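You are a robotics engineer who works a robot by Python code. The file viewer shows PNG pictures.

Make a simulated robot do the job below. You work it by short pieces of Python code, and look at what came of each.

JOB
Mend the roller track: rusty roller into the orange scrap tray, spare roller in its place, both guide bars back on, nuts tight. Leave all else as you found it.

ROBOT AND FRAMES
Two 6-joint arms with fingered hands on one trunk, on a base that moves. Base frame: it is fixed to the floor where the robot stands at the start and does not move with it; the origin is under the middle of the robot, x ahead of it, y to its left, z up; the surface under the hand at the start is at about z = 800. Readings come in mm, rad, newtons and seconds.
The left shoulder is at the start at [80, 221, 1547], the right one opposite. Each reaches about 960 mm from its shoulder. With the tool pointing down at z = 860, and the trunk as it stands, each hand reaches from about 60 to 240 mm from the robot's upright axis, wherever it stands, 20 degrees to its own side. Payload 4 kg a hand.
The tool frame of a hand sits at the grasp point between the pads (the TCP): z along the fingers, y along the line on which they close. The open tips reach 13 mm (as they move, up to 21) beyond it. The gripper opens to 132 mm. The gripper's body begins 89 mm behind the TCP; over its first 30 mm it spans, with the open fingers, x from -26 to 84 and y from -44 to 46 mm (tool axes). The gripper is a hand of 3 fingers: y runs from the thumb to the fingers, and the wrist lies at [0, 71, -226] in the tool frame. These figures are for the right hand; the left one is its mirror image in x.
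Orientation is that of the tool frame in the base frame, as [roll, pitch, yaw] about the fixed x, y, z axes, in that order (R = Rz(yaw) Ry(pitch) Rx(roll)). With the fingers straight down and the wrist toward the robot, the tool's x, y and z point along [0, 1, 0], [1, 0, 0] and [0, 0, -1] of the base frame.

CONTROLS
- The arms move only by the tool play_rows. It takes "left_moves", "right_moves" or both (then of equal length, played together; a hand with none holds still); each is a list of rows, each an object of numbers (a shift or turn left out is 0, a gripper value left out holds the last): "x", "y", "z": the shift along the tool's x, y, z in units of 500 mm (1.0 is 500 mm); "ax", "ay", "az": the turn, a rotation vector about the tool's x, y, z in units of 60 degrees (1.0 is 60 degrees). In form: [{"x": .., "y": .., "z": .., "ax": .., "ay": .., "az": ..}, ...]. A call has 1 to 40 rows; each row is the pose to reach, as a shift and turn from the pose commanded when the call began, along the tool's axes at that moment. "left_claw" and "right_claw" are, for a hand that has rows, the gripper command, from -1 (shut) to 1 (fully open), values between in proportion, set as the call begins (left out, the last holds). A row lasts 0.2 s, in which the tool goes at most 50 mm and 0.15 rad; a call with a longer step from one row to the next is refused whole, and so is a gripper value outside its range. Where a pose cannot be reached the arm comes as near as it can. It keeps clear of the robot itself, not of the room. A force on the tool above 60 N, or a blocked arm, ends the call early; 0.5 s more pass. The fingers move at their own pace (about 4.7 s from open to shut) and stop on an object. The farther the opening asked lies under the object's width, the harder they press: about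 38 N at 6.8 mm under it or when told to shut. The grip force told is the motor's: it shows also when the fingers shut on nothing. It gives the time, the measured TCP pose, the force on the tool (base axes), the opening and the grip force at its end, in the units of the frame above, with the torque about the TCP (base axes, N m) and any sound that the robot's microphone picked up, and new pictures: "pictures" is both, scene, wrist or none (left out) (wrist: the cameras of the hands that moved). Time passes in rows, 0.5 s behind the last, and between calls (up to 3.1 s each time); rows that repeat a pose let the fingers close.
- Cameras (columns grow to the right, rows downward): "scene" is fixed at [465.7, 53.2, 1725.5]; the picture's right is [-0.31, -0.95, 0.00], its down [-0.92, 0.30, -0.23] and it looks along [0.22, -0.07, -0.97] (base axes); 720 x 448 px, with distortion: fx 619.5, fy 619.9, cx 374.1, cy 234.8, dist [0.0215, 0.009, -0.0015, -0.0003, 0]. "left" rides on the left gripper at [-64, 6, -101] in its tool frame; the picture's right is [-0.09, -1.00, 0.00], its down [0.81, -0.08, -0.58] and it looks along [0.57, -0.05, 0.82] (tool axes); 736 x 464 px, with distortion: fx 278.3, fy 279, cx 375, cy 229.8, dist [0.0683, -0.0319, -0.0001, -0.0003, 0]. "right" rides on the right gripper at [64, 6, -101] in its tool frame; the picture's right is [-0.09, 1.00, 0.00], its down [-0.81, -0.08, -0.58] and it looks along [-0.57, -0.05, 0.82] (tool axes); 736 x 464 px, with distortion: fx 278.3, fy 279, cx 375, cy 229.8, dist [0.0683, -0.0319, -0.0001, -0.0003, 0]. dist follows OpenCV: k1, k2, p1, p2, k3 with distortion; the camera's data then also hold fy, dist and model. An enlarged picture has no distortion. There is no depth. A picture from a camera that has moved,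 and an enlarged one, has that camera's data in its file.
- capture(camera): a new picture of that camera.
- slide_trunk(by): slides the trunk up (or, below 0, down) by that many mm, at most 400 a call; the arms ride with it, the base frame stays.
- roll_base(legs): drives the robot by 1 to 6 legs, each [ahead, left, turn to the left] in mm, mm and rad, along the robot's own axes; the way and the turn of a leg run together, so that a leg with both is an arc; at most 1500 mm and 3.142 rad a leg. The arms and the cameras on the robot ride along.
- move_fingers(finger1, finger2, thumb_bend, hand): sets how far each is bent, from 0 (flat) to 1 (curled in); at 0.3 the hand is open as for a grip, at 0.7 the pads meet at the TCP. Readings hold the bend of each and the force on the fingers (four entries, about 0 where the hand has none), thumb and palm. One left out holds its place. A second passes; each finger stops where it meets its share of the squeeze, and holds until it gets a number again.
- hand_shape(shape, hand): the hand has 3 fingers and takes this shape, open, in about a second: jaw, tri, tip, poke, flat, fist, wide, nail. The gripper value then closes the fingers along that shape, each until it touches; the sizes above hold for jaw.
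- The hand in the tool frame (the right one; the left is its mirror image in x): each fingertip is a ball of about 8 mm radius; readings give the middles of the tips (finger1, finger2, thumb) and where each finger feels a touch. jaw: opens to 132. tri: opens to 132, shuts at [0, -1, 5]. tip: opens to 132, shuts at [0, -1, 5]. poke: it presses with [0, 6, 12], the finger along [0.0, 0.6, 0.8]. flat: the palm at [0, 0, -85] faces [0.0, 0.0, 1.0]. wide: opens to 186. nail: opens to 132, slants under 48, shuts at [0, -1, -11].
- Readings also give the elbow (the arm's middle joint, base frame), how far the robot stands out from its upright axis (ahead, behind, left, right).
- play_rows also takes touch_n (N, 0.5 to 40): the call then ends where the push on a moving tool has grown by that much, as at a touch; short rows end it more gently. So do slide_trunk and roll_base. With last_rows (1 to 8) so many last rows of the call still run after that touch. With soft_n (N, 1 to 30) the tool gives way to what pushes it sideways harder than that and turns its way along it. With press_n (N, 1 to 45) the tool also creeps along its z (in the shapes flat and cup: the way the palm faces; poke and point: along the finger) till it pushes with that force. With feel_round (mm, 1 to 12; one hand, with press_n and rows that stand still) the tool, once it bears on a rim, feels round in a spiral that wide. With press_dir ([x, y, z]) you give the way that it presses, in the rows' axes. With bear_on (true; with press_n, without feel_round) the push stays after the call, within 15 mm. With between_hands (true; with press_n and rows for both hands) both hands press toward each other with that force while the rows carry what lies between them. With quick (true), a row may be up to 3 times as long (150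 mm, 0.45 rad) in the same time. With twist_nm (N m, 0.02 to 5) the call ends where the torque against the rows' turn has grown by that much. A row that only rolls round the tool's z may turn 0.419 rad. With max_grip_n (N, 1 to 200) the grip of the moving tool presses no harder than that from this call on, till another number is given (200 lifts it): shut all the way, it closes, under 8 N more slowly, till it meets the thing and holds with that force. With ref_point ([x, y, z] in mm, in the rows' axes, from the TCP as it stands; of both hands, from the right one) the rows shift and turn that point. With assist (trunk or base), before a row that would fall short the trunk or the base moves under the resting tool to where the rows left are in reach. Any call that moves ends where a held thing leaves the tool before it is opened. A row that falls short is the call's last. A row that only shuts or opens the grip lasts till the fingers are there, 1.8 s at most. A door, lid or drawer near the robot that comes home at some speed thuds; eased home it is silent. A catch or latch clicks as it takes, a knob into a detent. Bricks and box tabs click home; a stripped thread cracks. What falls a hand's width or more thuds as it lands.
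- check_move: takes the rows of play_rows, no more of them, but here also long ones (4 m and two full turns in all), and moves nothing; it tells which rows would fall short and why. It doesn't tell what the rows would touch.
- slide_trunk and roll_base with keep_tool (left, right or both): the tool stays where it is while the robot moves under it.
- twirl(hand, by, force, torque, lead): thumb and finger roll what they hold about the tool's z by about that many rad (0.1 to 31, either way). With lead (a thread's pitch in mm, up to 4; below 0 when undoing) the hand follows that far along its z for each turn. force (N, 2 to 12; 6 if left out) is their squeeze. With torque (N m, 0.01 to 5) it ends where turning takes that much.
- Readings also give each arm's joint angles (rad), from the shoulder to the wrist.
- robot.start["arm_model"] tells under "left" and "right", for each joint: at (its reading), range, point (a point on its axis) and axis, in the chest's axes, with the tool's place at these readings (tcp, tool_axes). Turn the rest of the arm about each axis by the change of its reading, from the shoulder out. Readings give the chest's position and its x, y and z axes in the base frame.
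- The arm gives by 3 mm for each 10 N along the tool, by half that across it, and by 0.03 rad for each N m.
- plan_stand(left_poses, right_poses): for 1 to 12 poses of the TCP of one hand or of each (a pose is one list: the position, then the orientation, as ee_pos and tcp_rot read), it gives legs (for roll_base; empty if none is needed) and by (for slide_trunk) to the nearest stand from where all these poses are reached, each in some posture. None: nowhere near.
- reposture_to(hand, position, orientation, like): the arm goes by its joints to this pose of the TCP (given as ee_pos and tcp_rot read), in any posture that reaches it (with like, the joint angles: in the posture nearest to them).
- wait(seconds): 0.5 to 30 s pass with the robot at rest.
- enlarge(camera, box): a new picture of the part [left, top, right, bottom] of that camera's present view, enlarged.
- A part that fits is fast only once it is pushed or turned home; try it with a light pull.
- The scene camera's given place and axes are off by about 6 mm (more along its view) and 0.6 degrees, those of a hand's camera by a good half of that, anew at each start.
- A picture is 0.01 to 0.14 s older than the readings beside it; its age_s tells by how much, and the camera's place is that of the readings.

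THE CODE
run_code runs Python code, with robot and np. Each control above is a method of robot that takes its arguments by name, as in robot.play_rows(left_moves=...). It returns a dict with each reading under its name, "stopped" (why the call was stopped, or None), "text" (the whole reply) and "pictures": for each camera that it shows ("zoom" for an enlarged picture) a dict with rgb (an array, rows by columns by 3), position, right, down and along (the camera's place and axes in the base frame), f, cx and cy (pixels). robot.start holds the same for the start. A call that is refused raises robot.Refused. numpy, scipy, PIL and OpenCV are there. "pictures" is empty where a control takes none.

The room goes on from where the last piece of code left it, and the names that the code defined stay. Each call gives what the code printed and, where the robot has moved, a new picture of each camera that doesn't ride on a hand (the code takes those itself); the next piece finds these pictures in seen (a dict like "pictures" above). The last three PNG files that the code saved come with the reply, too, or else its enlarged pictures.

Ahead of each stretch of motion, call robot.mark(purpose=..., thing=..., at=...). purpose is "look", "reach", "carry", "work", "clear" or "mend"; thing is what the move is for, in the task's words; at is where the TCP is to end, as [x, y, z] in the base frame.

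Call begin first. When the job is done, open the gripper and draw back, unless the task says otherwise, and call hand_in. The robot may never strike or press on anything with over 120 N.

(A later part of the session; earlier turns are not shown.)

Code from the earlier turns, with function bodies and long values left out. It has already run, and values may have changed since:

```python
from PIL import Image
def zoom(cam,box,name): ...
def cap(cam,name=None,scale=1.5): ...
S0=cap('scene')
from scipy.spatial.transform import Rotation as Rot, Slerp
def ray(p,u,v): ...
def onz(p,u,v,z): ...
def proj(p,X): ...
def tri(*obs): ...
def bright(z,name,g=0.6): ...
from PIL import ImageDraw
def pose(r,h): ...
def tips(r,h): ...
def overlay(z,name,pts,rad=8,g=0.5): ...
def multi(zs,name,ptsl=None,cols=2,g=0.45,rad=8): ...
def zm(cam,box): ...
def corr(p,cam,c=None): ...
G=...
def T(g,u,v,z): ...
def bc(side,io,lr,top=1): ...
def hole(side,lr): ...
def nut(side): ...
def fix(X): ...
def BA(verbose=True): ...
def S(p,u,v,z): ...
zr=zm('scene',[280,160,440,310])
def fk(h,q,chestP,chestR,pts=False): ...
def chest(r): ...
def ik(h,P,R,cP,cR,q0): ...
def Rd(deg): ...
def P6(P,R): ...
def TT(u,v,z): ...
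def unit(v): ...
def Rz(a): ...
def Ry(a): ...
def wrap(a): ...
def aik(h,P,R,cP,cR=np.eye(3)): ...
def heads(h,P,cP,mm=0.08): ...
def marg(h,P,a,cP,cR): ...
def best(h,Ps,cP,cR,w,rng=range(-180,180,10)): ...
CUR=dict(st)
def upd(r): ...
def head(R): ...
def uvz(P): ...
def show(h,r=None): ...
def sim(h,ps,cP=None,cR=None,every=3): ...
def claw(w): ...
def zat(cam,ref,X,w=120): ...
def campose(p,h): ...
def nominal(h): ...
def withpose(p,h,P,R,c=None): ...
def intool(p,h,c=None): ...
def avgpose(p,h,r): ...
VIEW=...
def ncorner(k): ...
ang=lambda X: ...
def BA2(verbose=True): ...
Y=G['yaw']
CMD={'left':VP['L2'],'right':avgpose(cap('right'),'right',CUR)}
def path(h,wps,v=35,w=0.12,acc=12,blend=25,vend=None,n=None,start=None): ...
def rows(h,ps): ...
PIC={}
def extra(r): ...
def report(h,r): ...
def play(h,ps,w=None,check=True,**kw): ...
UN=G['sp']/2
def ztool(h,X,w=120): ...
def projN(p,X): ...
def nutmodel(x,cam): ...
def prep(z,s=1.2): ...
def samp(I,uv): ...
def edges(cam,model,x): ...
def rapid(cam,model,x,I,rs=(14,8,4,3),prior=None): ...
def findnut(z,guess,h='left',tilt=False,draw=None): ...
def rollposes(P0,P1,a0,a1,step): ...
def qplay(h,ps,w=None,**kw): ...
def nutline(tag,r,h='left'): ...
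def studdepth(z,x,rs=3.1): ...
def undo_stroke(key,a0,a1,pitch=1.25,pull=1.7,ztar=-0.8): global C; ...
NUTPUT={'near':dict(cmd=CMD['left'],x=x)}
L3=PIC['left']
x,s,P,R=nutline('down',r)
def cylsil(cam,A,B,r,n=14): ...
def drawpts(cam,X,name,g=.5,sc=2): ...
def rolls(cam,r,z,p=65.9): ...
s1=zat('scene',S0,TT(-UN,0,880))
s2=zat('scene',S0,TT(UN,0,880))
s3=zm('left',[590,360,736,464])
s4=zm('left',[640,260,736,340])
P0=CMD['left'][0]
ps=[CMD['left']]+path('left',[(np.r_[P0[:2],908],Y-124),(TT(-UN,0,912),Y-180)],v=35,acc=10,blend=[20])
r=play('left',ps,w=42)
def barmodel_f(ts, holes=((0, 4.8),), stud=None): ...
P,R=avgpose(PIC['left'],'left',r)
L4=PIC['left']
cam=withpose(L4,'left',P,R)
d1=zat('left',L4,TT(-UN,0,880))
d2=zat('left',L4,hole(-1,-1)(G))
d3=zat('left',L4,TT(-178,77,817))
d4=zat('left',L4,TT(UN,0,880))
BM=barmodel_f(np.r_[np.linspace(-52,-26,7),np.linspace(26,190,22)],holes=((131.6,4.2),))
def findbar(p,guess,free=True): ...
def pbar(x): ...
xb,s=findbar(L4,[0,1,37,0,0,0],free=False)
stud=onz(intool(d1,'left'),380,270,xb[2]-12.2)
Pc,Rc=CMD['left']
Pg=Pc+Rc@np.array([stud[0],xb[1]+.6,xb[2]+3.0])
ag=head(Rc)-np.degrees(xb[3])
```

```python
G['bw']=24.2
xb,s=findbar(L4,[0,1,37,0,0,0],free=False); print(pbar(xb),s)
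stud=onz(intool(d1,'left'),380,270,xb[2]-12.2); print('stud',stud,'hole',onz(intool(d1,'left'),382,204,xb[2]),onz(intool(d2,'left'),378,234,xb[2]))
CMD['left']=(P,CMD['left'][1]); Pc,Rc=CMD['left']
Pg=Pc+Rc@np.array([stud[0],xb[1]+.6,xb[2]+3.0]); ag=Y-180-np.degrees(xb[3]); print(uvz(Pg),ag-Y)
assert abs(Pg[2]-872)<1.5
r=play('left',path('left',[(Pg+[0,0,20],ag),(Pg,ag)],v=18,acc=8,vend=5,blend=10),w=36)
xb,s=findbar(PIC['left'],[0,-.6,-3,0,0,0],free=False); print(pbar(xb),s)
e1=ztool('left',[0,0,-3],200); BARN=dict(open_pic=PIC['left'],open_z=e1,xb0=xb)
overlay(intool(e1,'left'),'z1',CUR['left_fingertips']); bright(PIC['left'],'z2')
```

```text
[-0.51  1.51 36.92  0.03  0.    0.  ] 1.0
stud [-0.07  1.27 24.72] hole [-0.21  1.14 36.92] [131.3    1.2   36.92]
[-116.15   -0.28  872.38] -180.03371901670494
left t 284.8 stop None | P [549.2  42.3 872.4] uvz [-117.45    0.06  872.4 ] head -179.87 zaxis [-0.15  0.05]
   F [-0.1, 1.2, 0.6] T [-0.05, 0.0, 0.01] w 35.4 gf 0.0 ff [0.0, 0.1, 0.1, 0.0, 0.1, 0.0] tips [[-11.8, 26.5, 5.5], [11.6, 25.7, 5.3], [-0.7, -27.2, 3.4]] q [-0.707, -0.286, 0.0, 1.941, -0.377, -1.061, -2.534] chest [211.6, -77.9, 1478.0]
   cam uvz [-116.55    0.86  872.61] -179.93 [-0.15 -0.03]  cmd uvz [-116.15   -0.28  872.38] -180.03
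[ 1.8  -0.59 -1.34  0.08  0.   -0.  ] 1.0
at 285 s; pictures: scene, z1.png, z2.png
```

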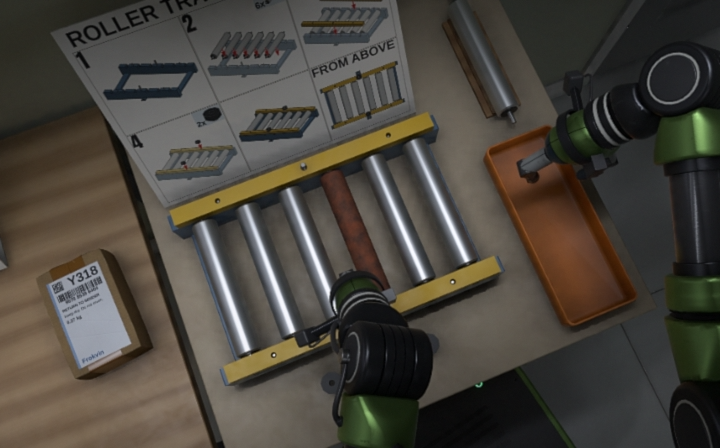

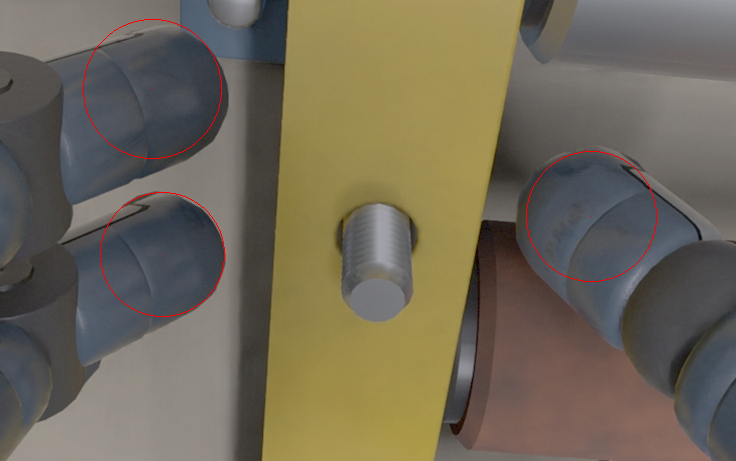

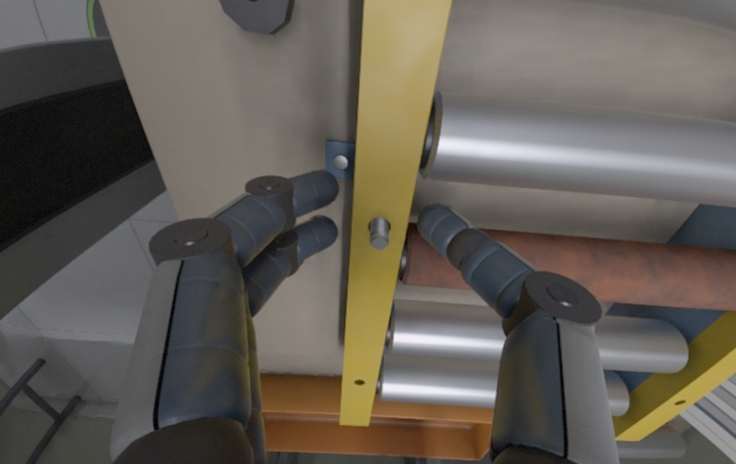

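```python
r=play('left',[CMD['left']],w=8,max_grip_n=25); print(r.get('left_touch'))
xb,s=findbar(PIC['left'],[0,-.6,-3,0,0,0]); print(pbar(xb),s)
e2=ztool('left',[0,0,-3],200); BARN.update(pic=PIC['left'],z=e2,xb=xb,cmd=CMD['left'],cur=dict(CUR))
overlay(intool(e2,'left'),'z1',CUR['left_fingertips'])
```

```text
left t 285.9 stop None | P [550.   41.8 872.7] uvz [-116.69   -0.5   872.7 ] head -179.87 zaxis [-0.15  0.05]
   F [2.6, 0.6, 0.6] T [-0.02, 0.01, -0.01] w 22.4 gf 25.0 ff [10.4, 11.0, 0.0, 0.1, 23.8, 0.0] tips [[-11.5, 17.5, 4.7], [12.0, 18.2, 5.3], [0.0, -17.0, 3.7]] q [-0.71, -0.284, 0.0, 1.937, -0.379, -1.059, -2.531] chest [212.7, -77.5, 1478.4]
   >> left_mean force: [0.72, 0.37, 0.2]
   >> right_mean force: [0.3, -0.06, -0.2]
   cam uvz [-117.6     0.41  872.26] -179.95 [-0.14  0.01]  cmd uvz [-116.15   -0.28  872.38] -180.03
[[-11.7, 11.7, 4.4], [12.7, 12.2, 5.6], [0.6, -12.0, 2.8]]
[ 1.88  0.57 -3.18  0.07  0.   -0.02] 1.0
at 286 s; pictures: scene, z1.png
```

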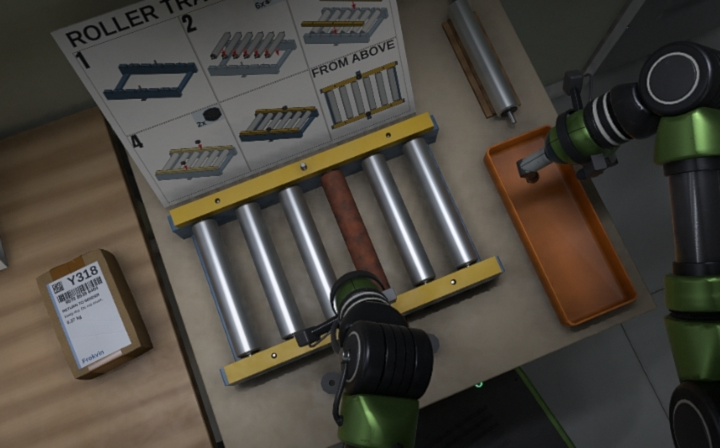

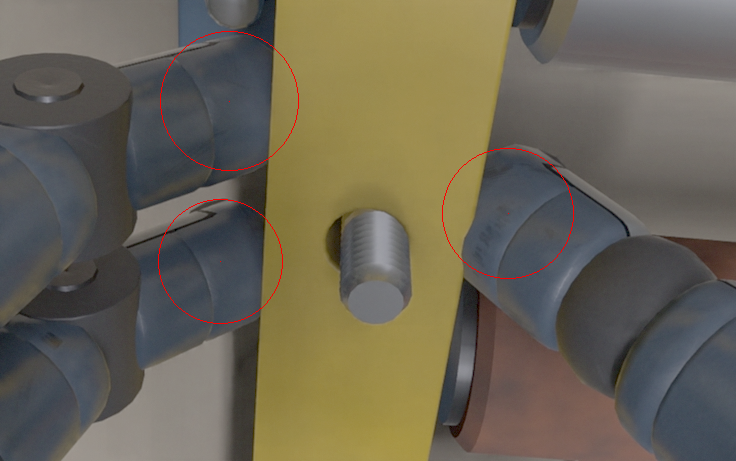

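```python
robot.mark(purpose='carry',thing='near guide bar',at=list(map(float,TT(-222,0,815))))
Pc,Rc=CMD['left']; Pb=Pc+Rc@np.array([0,-1.0,0]); BARN['Pb']=Pb
r=play('left',[(Pb+[0,0,z],Rc) for z in (1.5,5,10,15,20,25,30,35,40,43)],touch_n=20); print(r.get('left_touch'))
xb,s=findbar(PIC['left'],[0,.6,-3,0,0,0]); print(pbar(xb),s)
e3=ztool('left',[0,0,-3],200); BARN.update(up_pic=PIC['left'],up_z=e3,up_xb=xb,up_cmd=CMD['left'],up_cur=dict(CUR))
bright(e3,'z1'); bright(PIC['left'],'z2')
BARN['sc']=[zat('scene',S0,TT(-UN,v,890)) for v in (150,-150)]; multi(BARN['sc'],'z3')
```

```text
left t 288.4 stop None | P [550.6  42.9 915.3] uvz [-116.01    0.56  915.3 ] head -179.93 zaxis [-0.21 -0.02]
   F [0.0, 0.3, -1.6] T [0.03, -0.01, -0.01] w 22.3 gf 25.4 ff [11.4, 11.7, 0.0, 0.0, 22.9, 0.0] tips [[-11.5, 17.5, 4.7], [12.0, 18.2, 5.3], [0.0, -17.0, 3.7]] q [-0.709, -0.279, 0.0, 2.058, -0.356, -1.175, -2.583] chest [212.2, -77.6, 1478.4]
   cam uvz [-116.33    1.27  915.32] -179.91 [-0.23  0.04]  cmd uvz [-115.15   -0.28  915.38] -180.03
[[-12.2, 12.3, 4.0], [12.0, 12.7, 5.6], [0.0, -11.1, 2.4]]
[ 2.69  0.75 -2.62  0.02  0.    0.  ] 1.0
tile 720 450
at 288 s; pictures: scene, z1.png, z2.png, z3.png
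```

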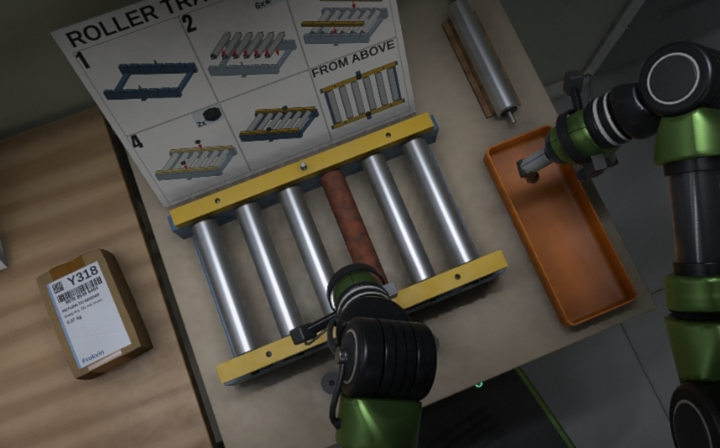

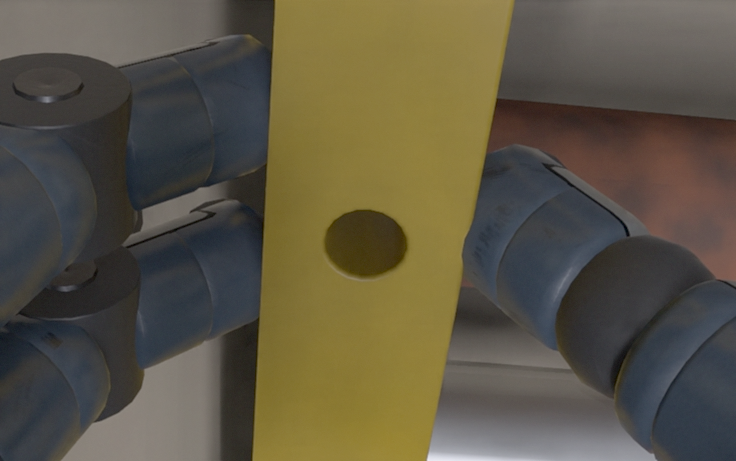

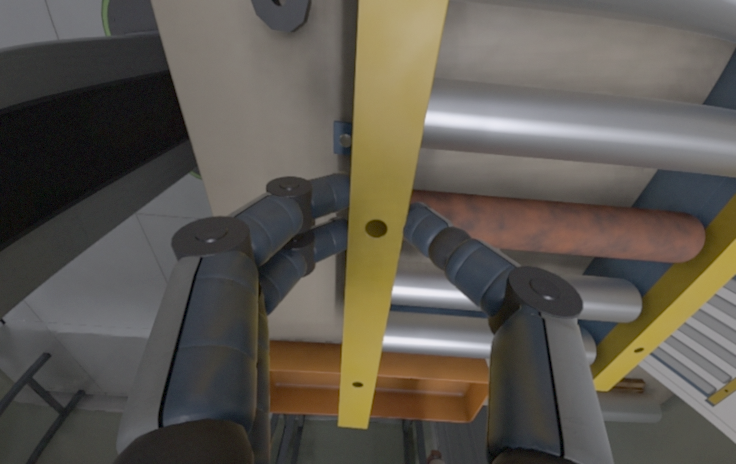

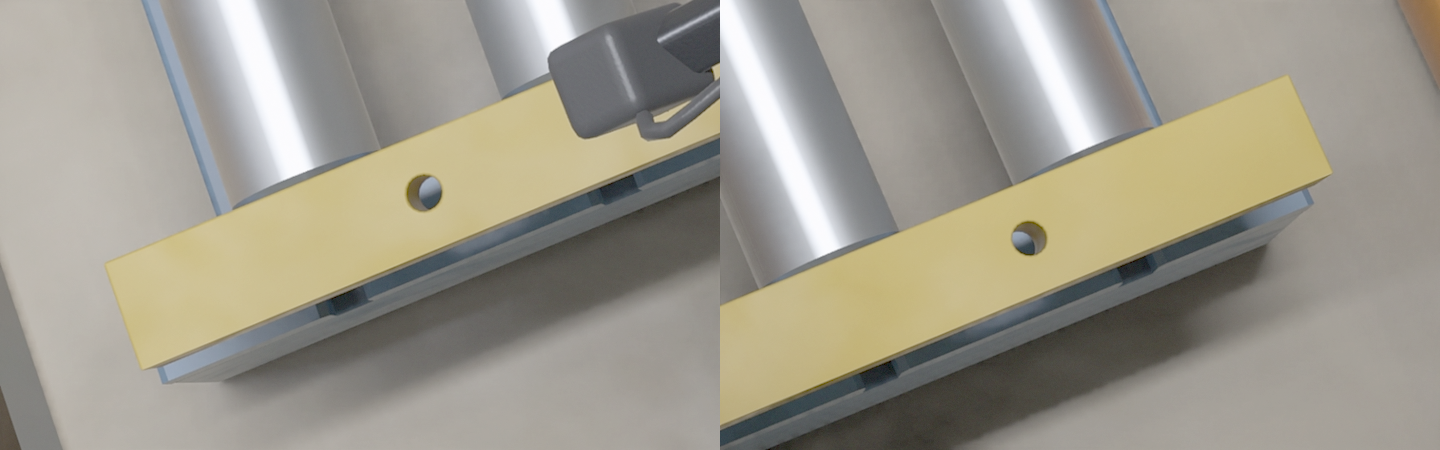

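```python
Pc,Rc=CMD['left']; ag=head(Rc)
Pt=TT(-221,0,822)
ps=path('left',[(TT(-221,0,915),None),(Pt,None)],v=28,acc=8,blend=55)
sim('left',ps,every=2)
r=play('left',ps)
r=play('left',[(np.r_[Pt[:2],z],Rc) for z in np.arange(820.5,810,-1.5)],touch_n=4)
xb,s=findbar(PIC['left'],[0,.6,-3,0,0,0]); print(pbar(xb),s)
bright(PIC['left'],'z2')
```

```text
0 [-120.31   -0.26  915.36] -180 (array([-0.7 , -0.28,  0.  ,  2.06, -0.35, -1.16, -2.59]), 0.41, 285)
2 [-152.7    -0.18  915.24] -180 (array([-0.77, -0.36,  0.  ,  2.12, -0.39, -1.17, -2.52]), 0.45, 302)
4 [-202.33   -0.05  905.42] -180 (array([-0.9 , -0.47,  0.  ,  2.16, -0.48, -1.16, -2.36]), 0.4, 316)
6 [-221.     -0.    859.55] -180 (array([-0.96, -0.5 ,  0.  ,  2.05, -0.54, -1.07, -2.22]), 0.52, 282)
8 [-221.     -0.    827.15] -180 (array([-0.96, -0.49,  0.  ,  1.94, -0.57, -0.99, -2.16]), 0.62, 253)
9 [-221.   -0.  822.] -180 (array([-0.96, -0.49,  0.  ,  1.93, -0.57, -0.98, -2.15]), 0.64, 248)
left t 291.1 stop None | P [445.3  35.9 822.1] uvz [-221.54    1.21  822.1 ] head -179.76 zaxis [-0.21  0.1 ]
   F [0.6, 0.6, -1.8] T [0.0, 0.03, -0.02] w 22.3 gf 24.9 ff [11.3, 11.5, 0.0, 0.1, 22.8, 0.0] tips [[-11.5, 17.5, 4.7], [12.0, 18.2, 5.3], [0.0, -17.0, 3.7]] q [-0.986, -0.49, 0.0, 1.934, -0.579, -1.002, -2.131] chest [212.0, -77.8, 1479.9]
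   cam uvz [-222.32    1.51  822.76] -179.81 [-0.25 -0.  ]  cmd uvz [-221.   -0.  822.] -180.03
left t 293.2 stop stopped in row 7 (left hand): the force on the tool changed by as much as was asked; the commanded pose now lies on the row's line, as far along as the tool got | P [445.4  34.2 815.4] uvz [-221.57   -0.49  815.4 ] head -179.87 zaxis [-0.1   0.05]
   F [0.6, 0.1, -1.1] T [0.04, 0.02, 0.02] w 22.3 gf 24.4 ff [11.1, 12.3, 0.0, 0.1, 23.5, 0.0] tips [[-12.3, 16.9, 3.8], [11.8, 16.9, 4.9], [0.6, -17.8, 3.6]] q [-0.988, -0.487, 0.0, 1.909, -0.586, -0.986, -2.119] chest [212.2, -77.8, 1479.8]
   >> stopped in row 7 (left hand): the force on the tool changed by as much as was asked; the commanded pose now lies on the row's line, as far along as the tool got
   cam uvz [-221.32    1.49  815.94] -179.93 [-0.28  0.1 ]  cmd uvz [-221.44    0.5   815.67] -179.9
[ 4.47 -0.08 -2.28 -0.1   0.   -0.16] 1.0
at 293 s; pictures: scene, z2.png
```

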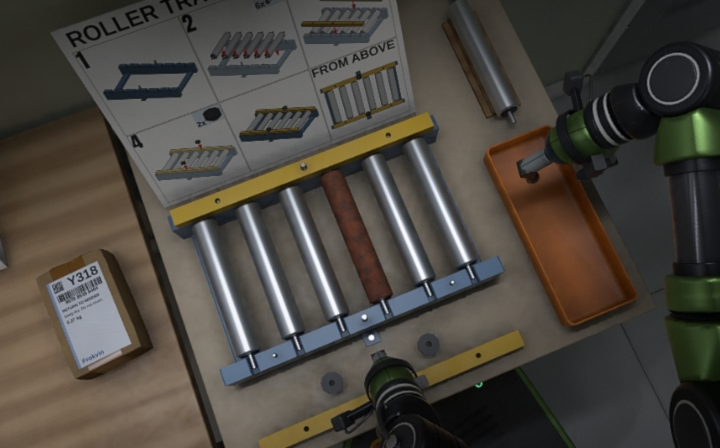

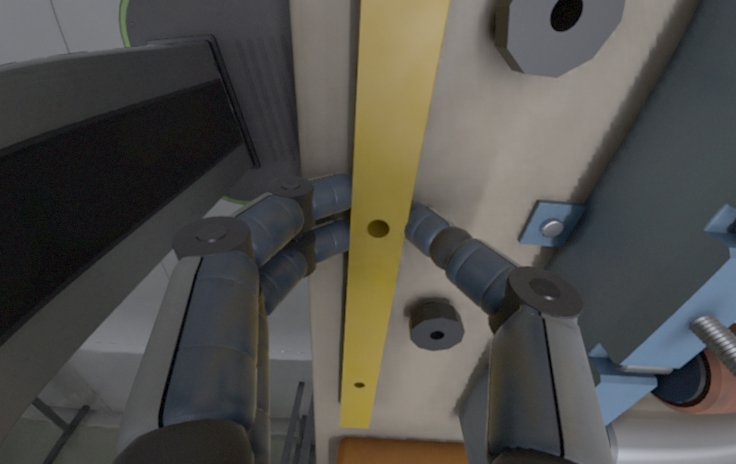

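```python
BARN['table_cmd']=CMD['left']; BARN['table_pic']=PIC['left']
PN=[zat('scene',S0,TT(-UN,v,862)) for v in (132,-15,-132)]
P0=CMD['left'][0]
ps=[CMD['left']]+path('left',[(np.r_[P0[:2],915],Y-180),(TT(UN+1,0,915),Y-180)],v=40,acc=10,blend=[35])
robot.mark(purpose='reach',thing='far guide bar',at=list(map(float,TT(UN,0,873))))
r=play('left',ps,w=36)
P,R=avgpose(PIC['left'],'left',r); VIEW['L5']=('left',P,R); L5=PIC['left']
f1=zat('left',L5,TT(UN,0,880)); f2=zat('left',L5,hole(1,-1)(G)); f3=zat('left',L5,[790,-271,822])
xb,s=findbar(L5,[0,0,40,0,0,0],free=False); print(pbar(xb),s)
multi([withpose(z,'left',P,R) for z in (f1,f2,f3)]+[corr(z,'scene') for z in PN],'z1',[[TT(UN,0,875),TT(UN,0,887.3)],[hole(1,-1)(G)],[[771,-271,822]],[TT(-UN,131.6,867)],[TT(-UN,0,887.3)],[TT(-UN,-131.6,867)]],rad=.5); bright(L5,'z2')
```

```text
left t 297.7 stop None | P [783.1  58.5 915.6] uvz [117.    -0.75 915.6 ] head -179.93 zaxis [-0.39  0.09]
   F [-0.2, 1.1, 0.2] T [-0.01, 0.03, 0.01] w 35.0 gf 0.0 ff [0.0, 0.0, 0.0, 0.0, 0.0, 0.1] tips [[-11.6, 26.0, 6.0], [11.8, 26.8, 5.7], [0.1, -27.1, 4.0]] q [-0.471, 0.298, 0.0, 1.415, -0.211, -1.049, -2.813] chest [214.7, -78.9, 1478.9]
   cam uvz [116.57   0.24 914.46] -179.99 [-0.25  0.08]  cmd uvz [117.55  -0.   915.  ] -180.0
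[ 1.66 -1.61 41.82  0.15  0.   -0.  ] 1.0
tile 736 461
at 298 s; pictures: scene, z1.png, z2.png
```

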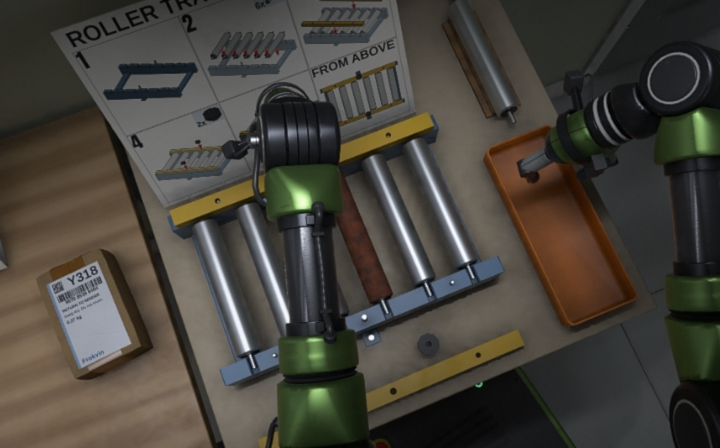

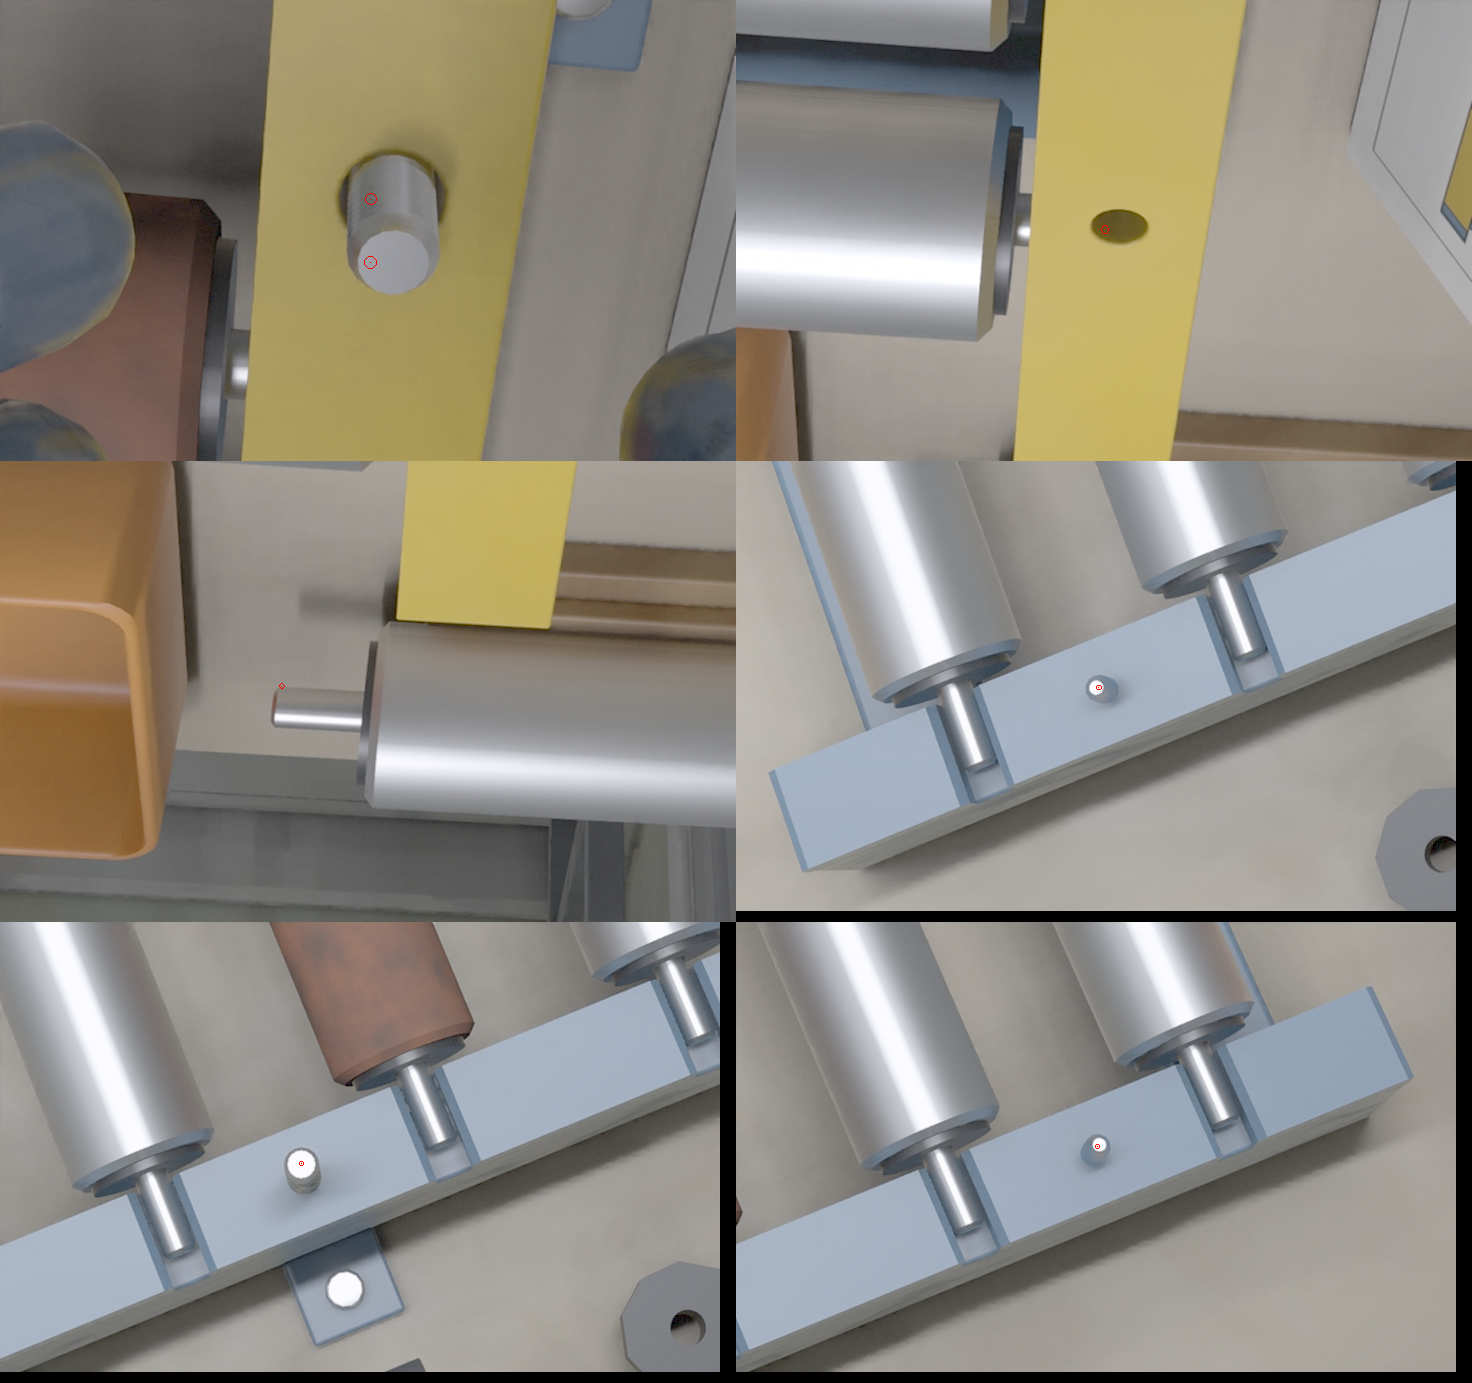

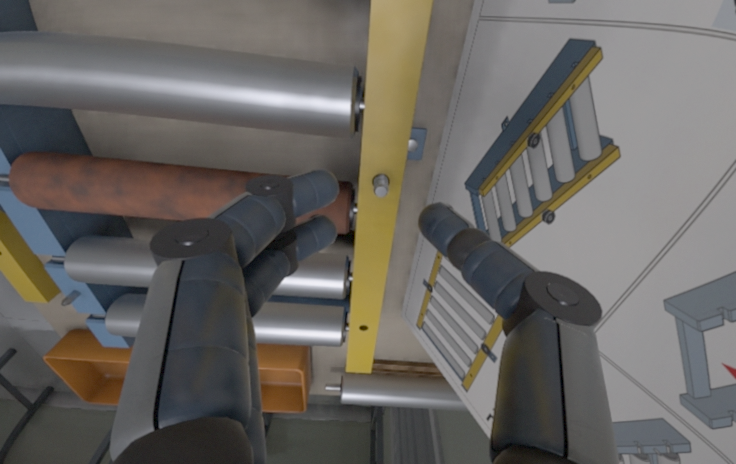

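```python
def twoholes(zA,pa,zB,pb,L=131.6):
    zs=np.linspace(-15,70,851); d=[np.linalg.norm(onz(intool(zA,'left'),*pa,z)-onz(intool(zB,'left'),*pb,z)) for z in zs]
    z=float(np.interp(L,d,zs)); A=onz(intool(zA,'left'),*pa,z);B=onz(intool(zB,'left'),*pb,z); return A,np.degrees(np.arctan2(B[1]-A[1],B[0]-A[0]))
A,yw=twoholes(f1,(392,198),f2,(383.5,226.5)); print(A,yw, uvz(P+R@A))
CMD['left']=(P,CMD['left'][1]); Pc,Rc=CMD['left']
Pg=Pc+R@np.array([A[0],xb[1]-.4,40.3+2.2]); ag=Y-180.1; print(uvz(Pg),ag-Y)
assert abs(Pg[2]-873)<1.5 and abs(A[2]-40.3)<1.5
r=play('left',path('left',[(Pg+[0,0,22],ag),(Pg,ag)],v=16,acc=8,vend=4,blend=10))
xb,s=findbar(PIC['left'],[0,.4,-2,0,0,0],free=False); print(pbar(xb),s)
e1=ztool('left',[0,0,-3],200); BARF=dict(open_pic=PIC['left'],open_z=e1,xb0=xb)
if np.linalg.norm(r['left_wrist_force'])<5 and abs(xb[1]-.4)<1.2:
    r=play('left',[CMD['left']],w=8,max_grip_n=25); print(r.get('left_touch'))
    xb,s=findbar(PIC['left'],[0,.4,-2,0,0,0]); print(pbar(xb),s)
e2=ztool('left',[0,0,-3],200); BARF.update(pic=PIC['left'],z=e2,xb=xb,cmd=CMD['left'],cur=dict(CUR))
multi([e1,e2],'z1'); bright(PIC['left'],'z2')
```

```text
[-0.51 -1.89 39.95] 0.028392506850553577 [118.47   0.34 875.07]
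[118.57   0.35 872.52] -180.1
left t 299.6 stop None | P [783.   59.6 871.2] uvz [116.99   0.36 871.2 ] head -179.93 zaxis [-0.27  0.09]
   F [0.5, -1.2, 0.6] T [-0.01, 0.02, 0.0] w 35.0 gf 0.1 ff [0.9, 0.0, 0.1, 0.0, 0.0, 0.0] tips [[-11.6, 26.0, 6.0], [11.8, 26.8, 5.7], [0.1, -27.1, 4.0]] q [-0.468, 0.305, 0.0, 1.276, -0.229, -0.92, -2.782] chest [214.5, -79.1, 1478.9]
   cam uvz [118.92   2.17 871.05] -179.96 [-0.33 -0.1 ]  cmd uvz [118.57   0.35 872.52] -180.1
[ 2.72  0.14 -2.2   0.14  0.    0.01] 1.0
left t 301.0 stop None | P [783.2  59.4 870.7] uvz [117.17   0.14 870.7 ] head -179.93 zaxis [-0.27  0.09]
   F [0.7, 0.0, 0.0] T [0.0, 0.02, 0.03] w 20.9 gf 22.4 ff [9.7, 9.5, 0.0, 0.0, 18.7, 0.1] tips [[-12.4, 17.8, 4.9], [12.3, 17.9, 4.2], [0.2, -17.1, 3.1]] q [-0.468, 0.305, 0.0, 1.274, -0.23, -0.916, -2.78] chest [214.6, -78.8, 1478.9]
   >> left_mean force: [-0.2, -0.71, 0.45]
   >> right_mean force: [-0.09, -0.07, 0.02]
   cam uvz [118.77   0.57 871.18] -179.86 [-0.29  0.06]  cmd uvz [118.57   0.35 872.52] -180.1
[[-11.7, 13.2, 5.9], [11.8, 12.4, 5.6], [-0.2, -11.1, 2.9]]
[-2.65  0.8  -3.94  0.2  -0.    0.6 ] 1.0
tile 736 461
at 301 s; pictures: scene, z1.png, z2.png
```

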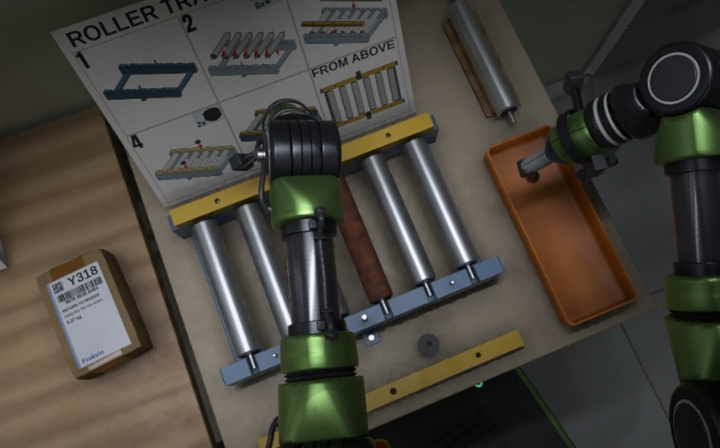

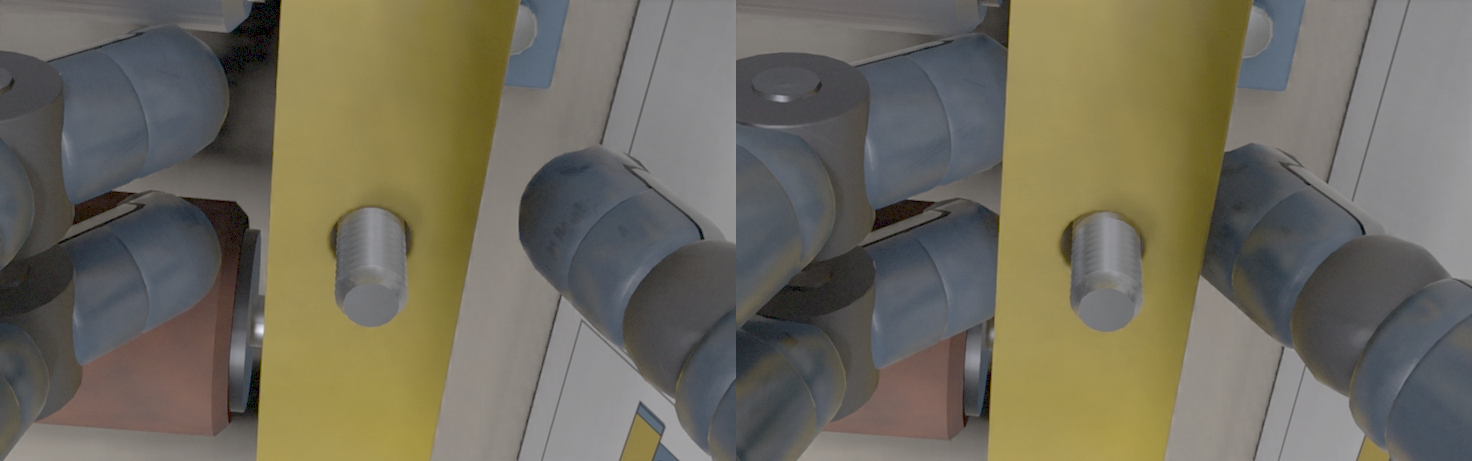

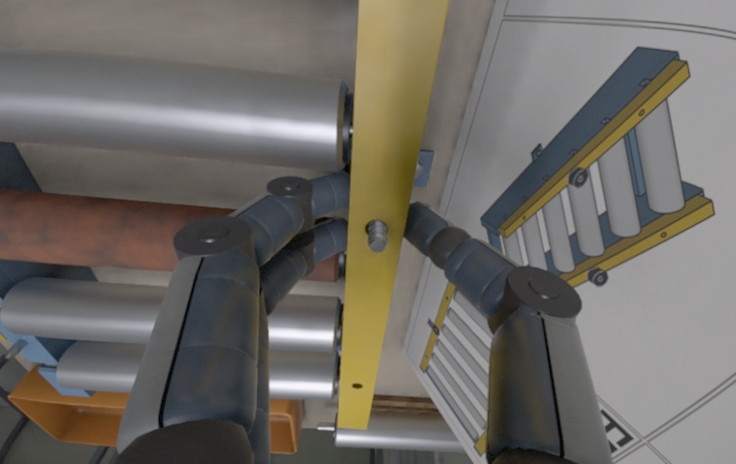

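```python
HOLD=(TT(60,200,930),Y-155)
robot.mark(purpose='carry',thing='far guide bar',at=list(map(float,HOLD[0])))
Pc,Rc=CMD['left']; Pb=Pc+Rc@np.array([0,-.5,0]); BARF['Pb']=Pb
r=play('left',[(Pb+[0,0,z],Rc) for z in (1.5,5,10,15,20,25,30,35,40,43)],touch_n=20); print(r.get('left_touch'))
xb,s=findbar(PIC['left'],[0,.6,-3,0,0,0]); print(pbar(xb),s)
e3=ztool('left',[0,0,-3],200); BARF.update(up_pic=PIC['left'],up_z=e3,up_xb=xb,up_cmd=CMD['left'],up_cur=dict(CUR),up_h=ztool('left',[150,0,-3],120))
bright(PIC['left'],'z2')
BARF['sc']=[zat('scene',S0,TT(UN,v,890)) for v in (150,-150)]; multi(BARF['sc']+[e3,BARF['up_h']],'z3')
pl=path('left',[HOLD],v=28,acc=7); pr=path('right',[(TT(0,-33,910),Y-90)],v=35,acc=8); n=max(len(pl),len(pr))
pl=path('left',[HOLD],v=28,acc=7,n=n); pr=path('right',[(TT(0,-33,910),Y-90)],v=35,acc=8,n=n)
sim('left',pl); sim('right',pr); print(robot.check_move(left_moves=rows('left',pl),right_moves=rows('right',pr))['text'])
```

```text
left t 303.5 stop None | P [784.9  59.3 914.8] uvz [118.86  -0.08 914.8 ] head -179.93 zaxis [-0.27  0.09]
   F [-0.6, 0.6, -1.9] T [0.02, 0.01, -0.01] w 21.3 gf 25.1 ff [11.3, 11.3, 0.1, 0.1, 22.6, 0.0] tips [[-12.4, 17.8, 4.9], [12.3, 17.9, 4.2], [0.2, -17.1, 3.1]] q [-0.468, 0.304, 0.0, 1.408, -0.211, -1.045, -2.815] chest [214.7, -78.8, 1478.9]
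   cam uvz [118.94   1.87 915.37] -180.0 [-0.22  0.08]  cmd uvz [119.07   0.34 915.52] -180.1
[[-11.9, 13.1, 5.0], [11.9, 13.1, 4.7], [0.4, -11.3, 3.0]]
[ 3.23  0.95 -3.46  0.12  0.   -0.06] 1.0
tile 736 461
0 [117.97   4.06 915.79] -180 (array([-0.45,  0.3 ,  0.  ,  1.4 , -0.21, -1.03, -2.82]), 0.18, 124)
3 [105.24  47.07 918.91] -174 (array([-0.39,  0.25,  0.  ,  1.49, -0.22, -1.07, -2.8 ]), 0.2, 142)
6 [ 86.39 110.79 923.53] -166 (array([-0.28,  0.18,  0.  ,  1.59, -0.24, -1.11, -2.78]), 0.22, 165)
9 [ 68.01 172.92 928.04] -158 (array([-0.16,  0.13,  0.  ,  1.66, -0.24, -1.14, -2.77]), 0.24, 181)
12 [ 60. 200. 930.] -155 (array([-0.1 ,  0.12,  0.  ,  1.69, -0.25, -1.15, -2.76]), 0.24, 187)
0 [ -33.58 -312.81  919.2 ] -100 (array([ 0.45, -0.18,  0.  ,  1.98,  0.72, -1.81,  1.65]), 0.2, 265)
3 [ -26.56 -254.36  917.28] -98 (array([ 0.26, -0.19,  0.  ,  1.98,  0.71, -1.7 ,  1.76]), 0.3, 263)
6 [ -15.2  -159.65  914.16] -94 (array([-0.03, -0.13,  0.  ,  1.92,  0.67, -1.56,  1.93]), 0.45, 246)
9 [ -4.42 -69.8  911.21] -91 (array([-0.25, -0.02,  0.  ,  1.79,  0.62, -1.44,  2.06]), 0.56, 213)
12 [  0. -33. 910.] -90 (array([-0.33,  0.04,  0.  ,  1.72,  0.61, -1.4 ,  2.09]), 0.6, 196)
every row is in reach
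left fingertips at the last pose, as now bent (base frame): [[690.0, 255.0, 924.0], [702.0, 234.0, 924.0], [727.0, 262.0, 926.0]]
right fingertips at the last pose, as now bent (base frame): [[684.0, -15.0, 903.0], [660.0, -17.0, 903.0], [667.0, 51.0, 904.0]]
at 304 s; pictures: scene, z2.png, z3.png
```

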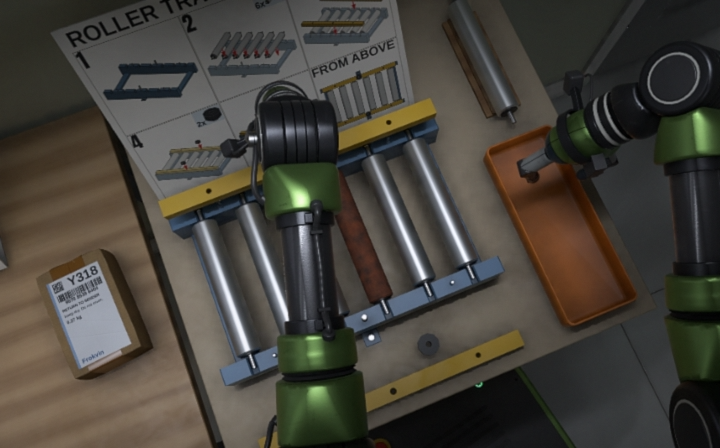

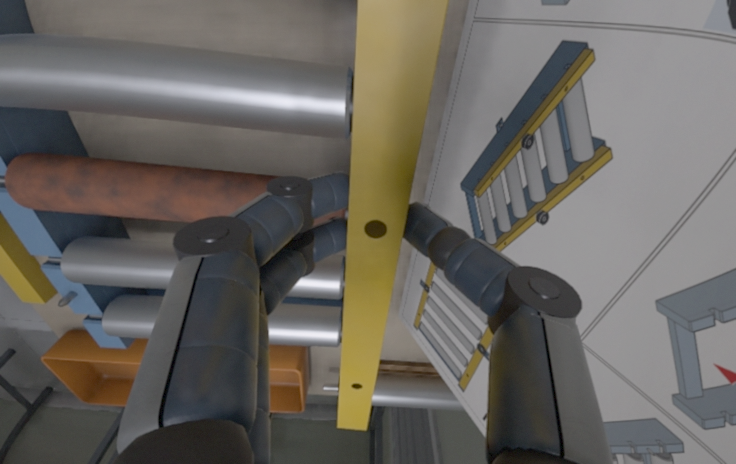

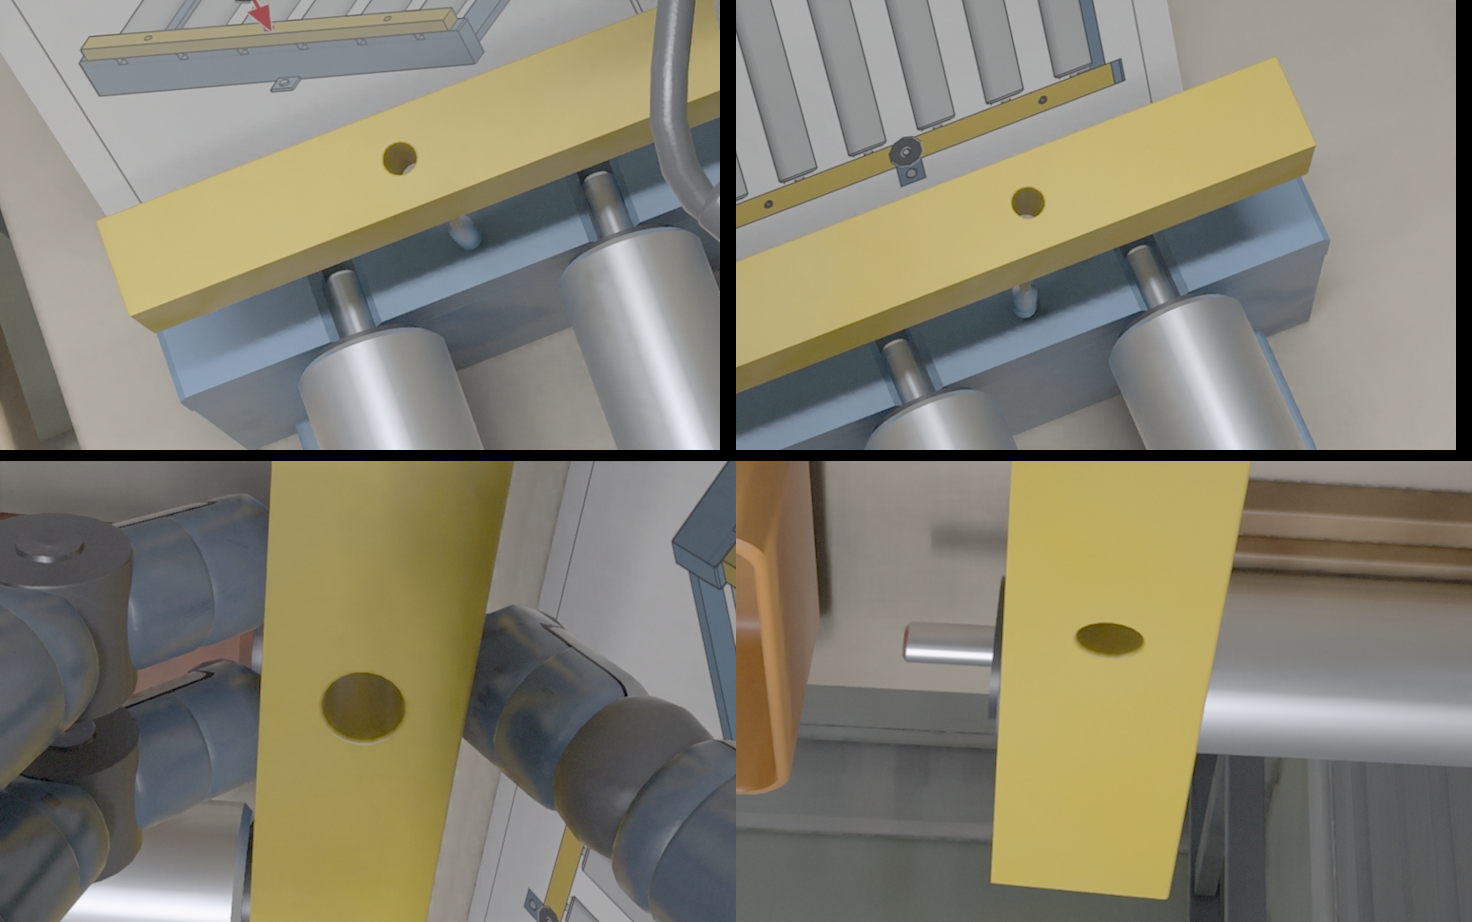

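```python
robot.mark(purpose='reach',thing='rusty roller',at=list(map(float,TT(0,-33,854.5))))
r=robot.play_rows(left_moves=rows('left',pl),right_moves=rows('right',pr),right_claw=claw(45),pictures='wrist')
assert not r['stopped'], r['text']
CMD['left']=pl[-1]; CMD['right']=pr[-1]; report('left',r); report('right',r)
xb,s=findbar(PIC['left'],[0,.6,-3,0,0,0]); print(pbar(xb),s)
P,R=avgpose(PIC['right'],'right',r); VIEW['R2']=('right',P,R); R2=PIC['right']
cam=withpose(R2,'right',P,R); drawpts(cam,np.vstack([rolls(cam,17.5,851),[TT(-UN,0,887.3),TT(-UN,131.6,868),TT(-UN,-131.6,868)]]),'z1')
SR=[zat('scene',S0,TT(u,-25,860)) for u in (-UN,UN)]; multi(SR,'z2')
```

```text
left t 307.4 stop None | P [711.5 253.6 927.9] uvz [ 59.74 199.03 927.9 ] head -155.29 zaxis [-0.14  0.18]
   F [0.2, 0.9, -1.4] T [0.0, 0.01, -0.03] w 21.2 gf 25.1 ff [11.4, 11.3, 0.0, 0.0, 22.5, 0.0] tips [[-12.4, 17.8, 4.9], [12.3, 17.9, 4.2], [0.2, -17.1, 3.1]] q [-0.112, 0.112, 0.0, 1.702, -0.253, -1.157, -2.761] chest [213.4, -76.8, 1477.5]
   cam uvz [ 58.48 199.61 929.22] -155.28 [-0.09  0.24]  cmd uvz [ 60. 200. 930.] -155.0
right t 307.4 stop None | P [669.5  16.7 908.7] uvz [  0.67 -34.2  908.7 ] head -90.09 zaxis [-0.03 -0.32]
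   F [-0.5, 0.0, -0.3] T [-0.01, 0.0, 0.03] w 44.1 gf 0.1 ff [0.0, 0.0, 0.0, 0.0, 0.0, 0.1] tips [[12.1, 29.7, 4.9], [-11.8, 30.1, 5.4], [-0.4, -30.9, 4.0]] q [-0.325, 0.033, 0.0, 1.735, 0.602, -1.412, 2.093] chest [213.4, -76.8, 1477.5]
   cam uvz [  2.21 -34.85 909.23] -89.98 [-0.03 -0.15]  cmd uvz [  0. -33. 910.] -90.0
[ 5.2   0.79 -3.39  0.08  0.   -0.47] 1.0
tile 720 450
at 307 s; pictures: scene, z1.png, z2.png
```

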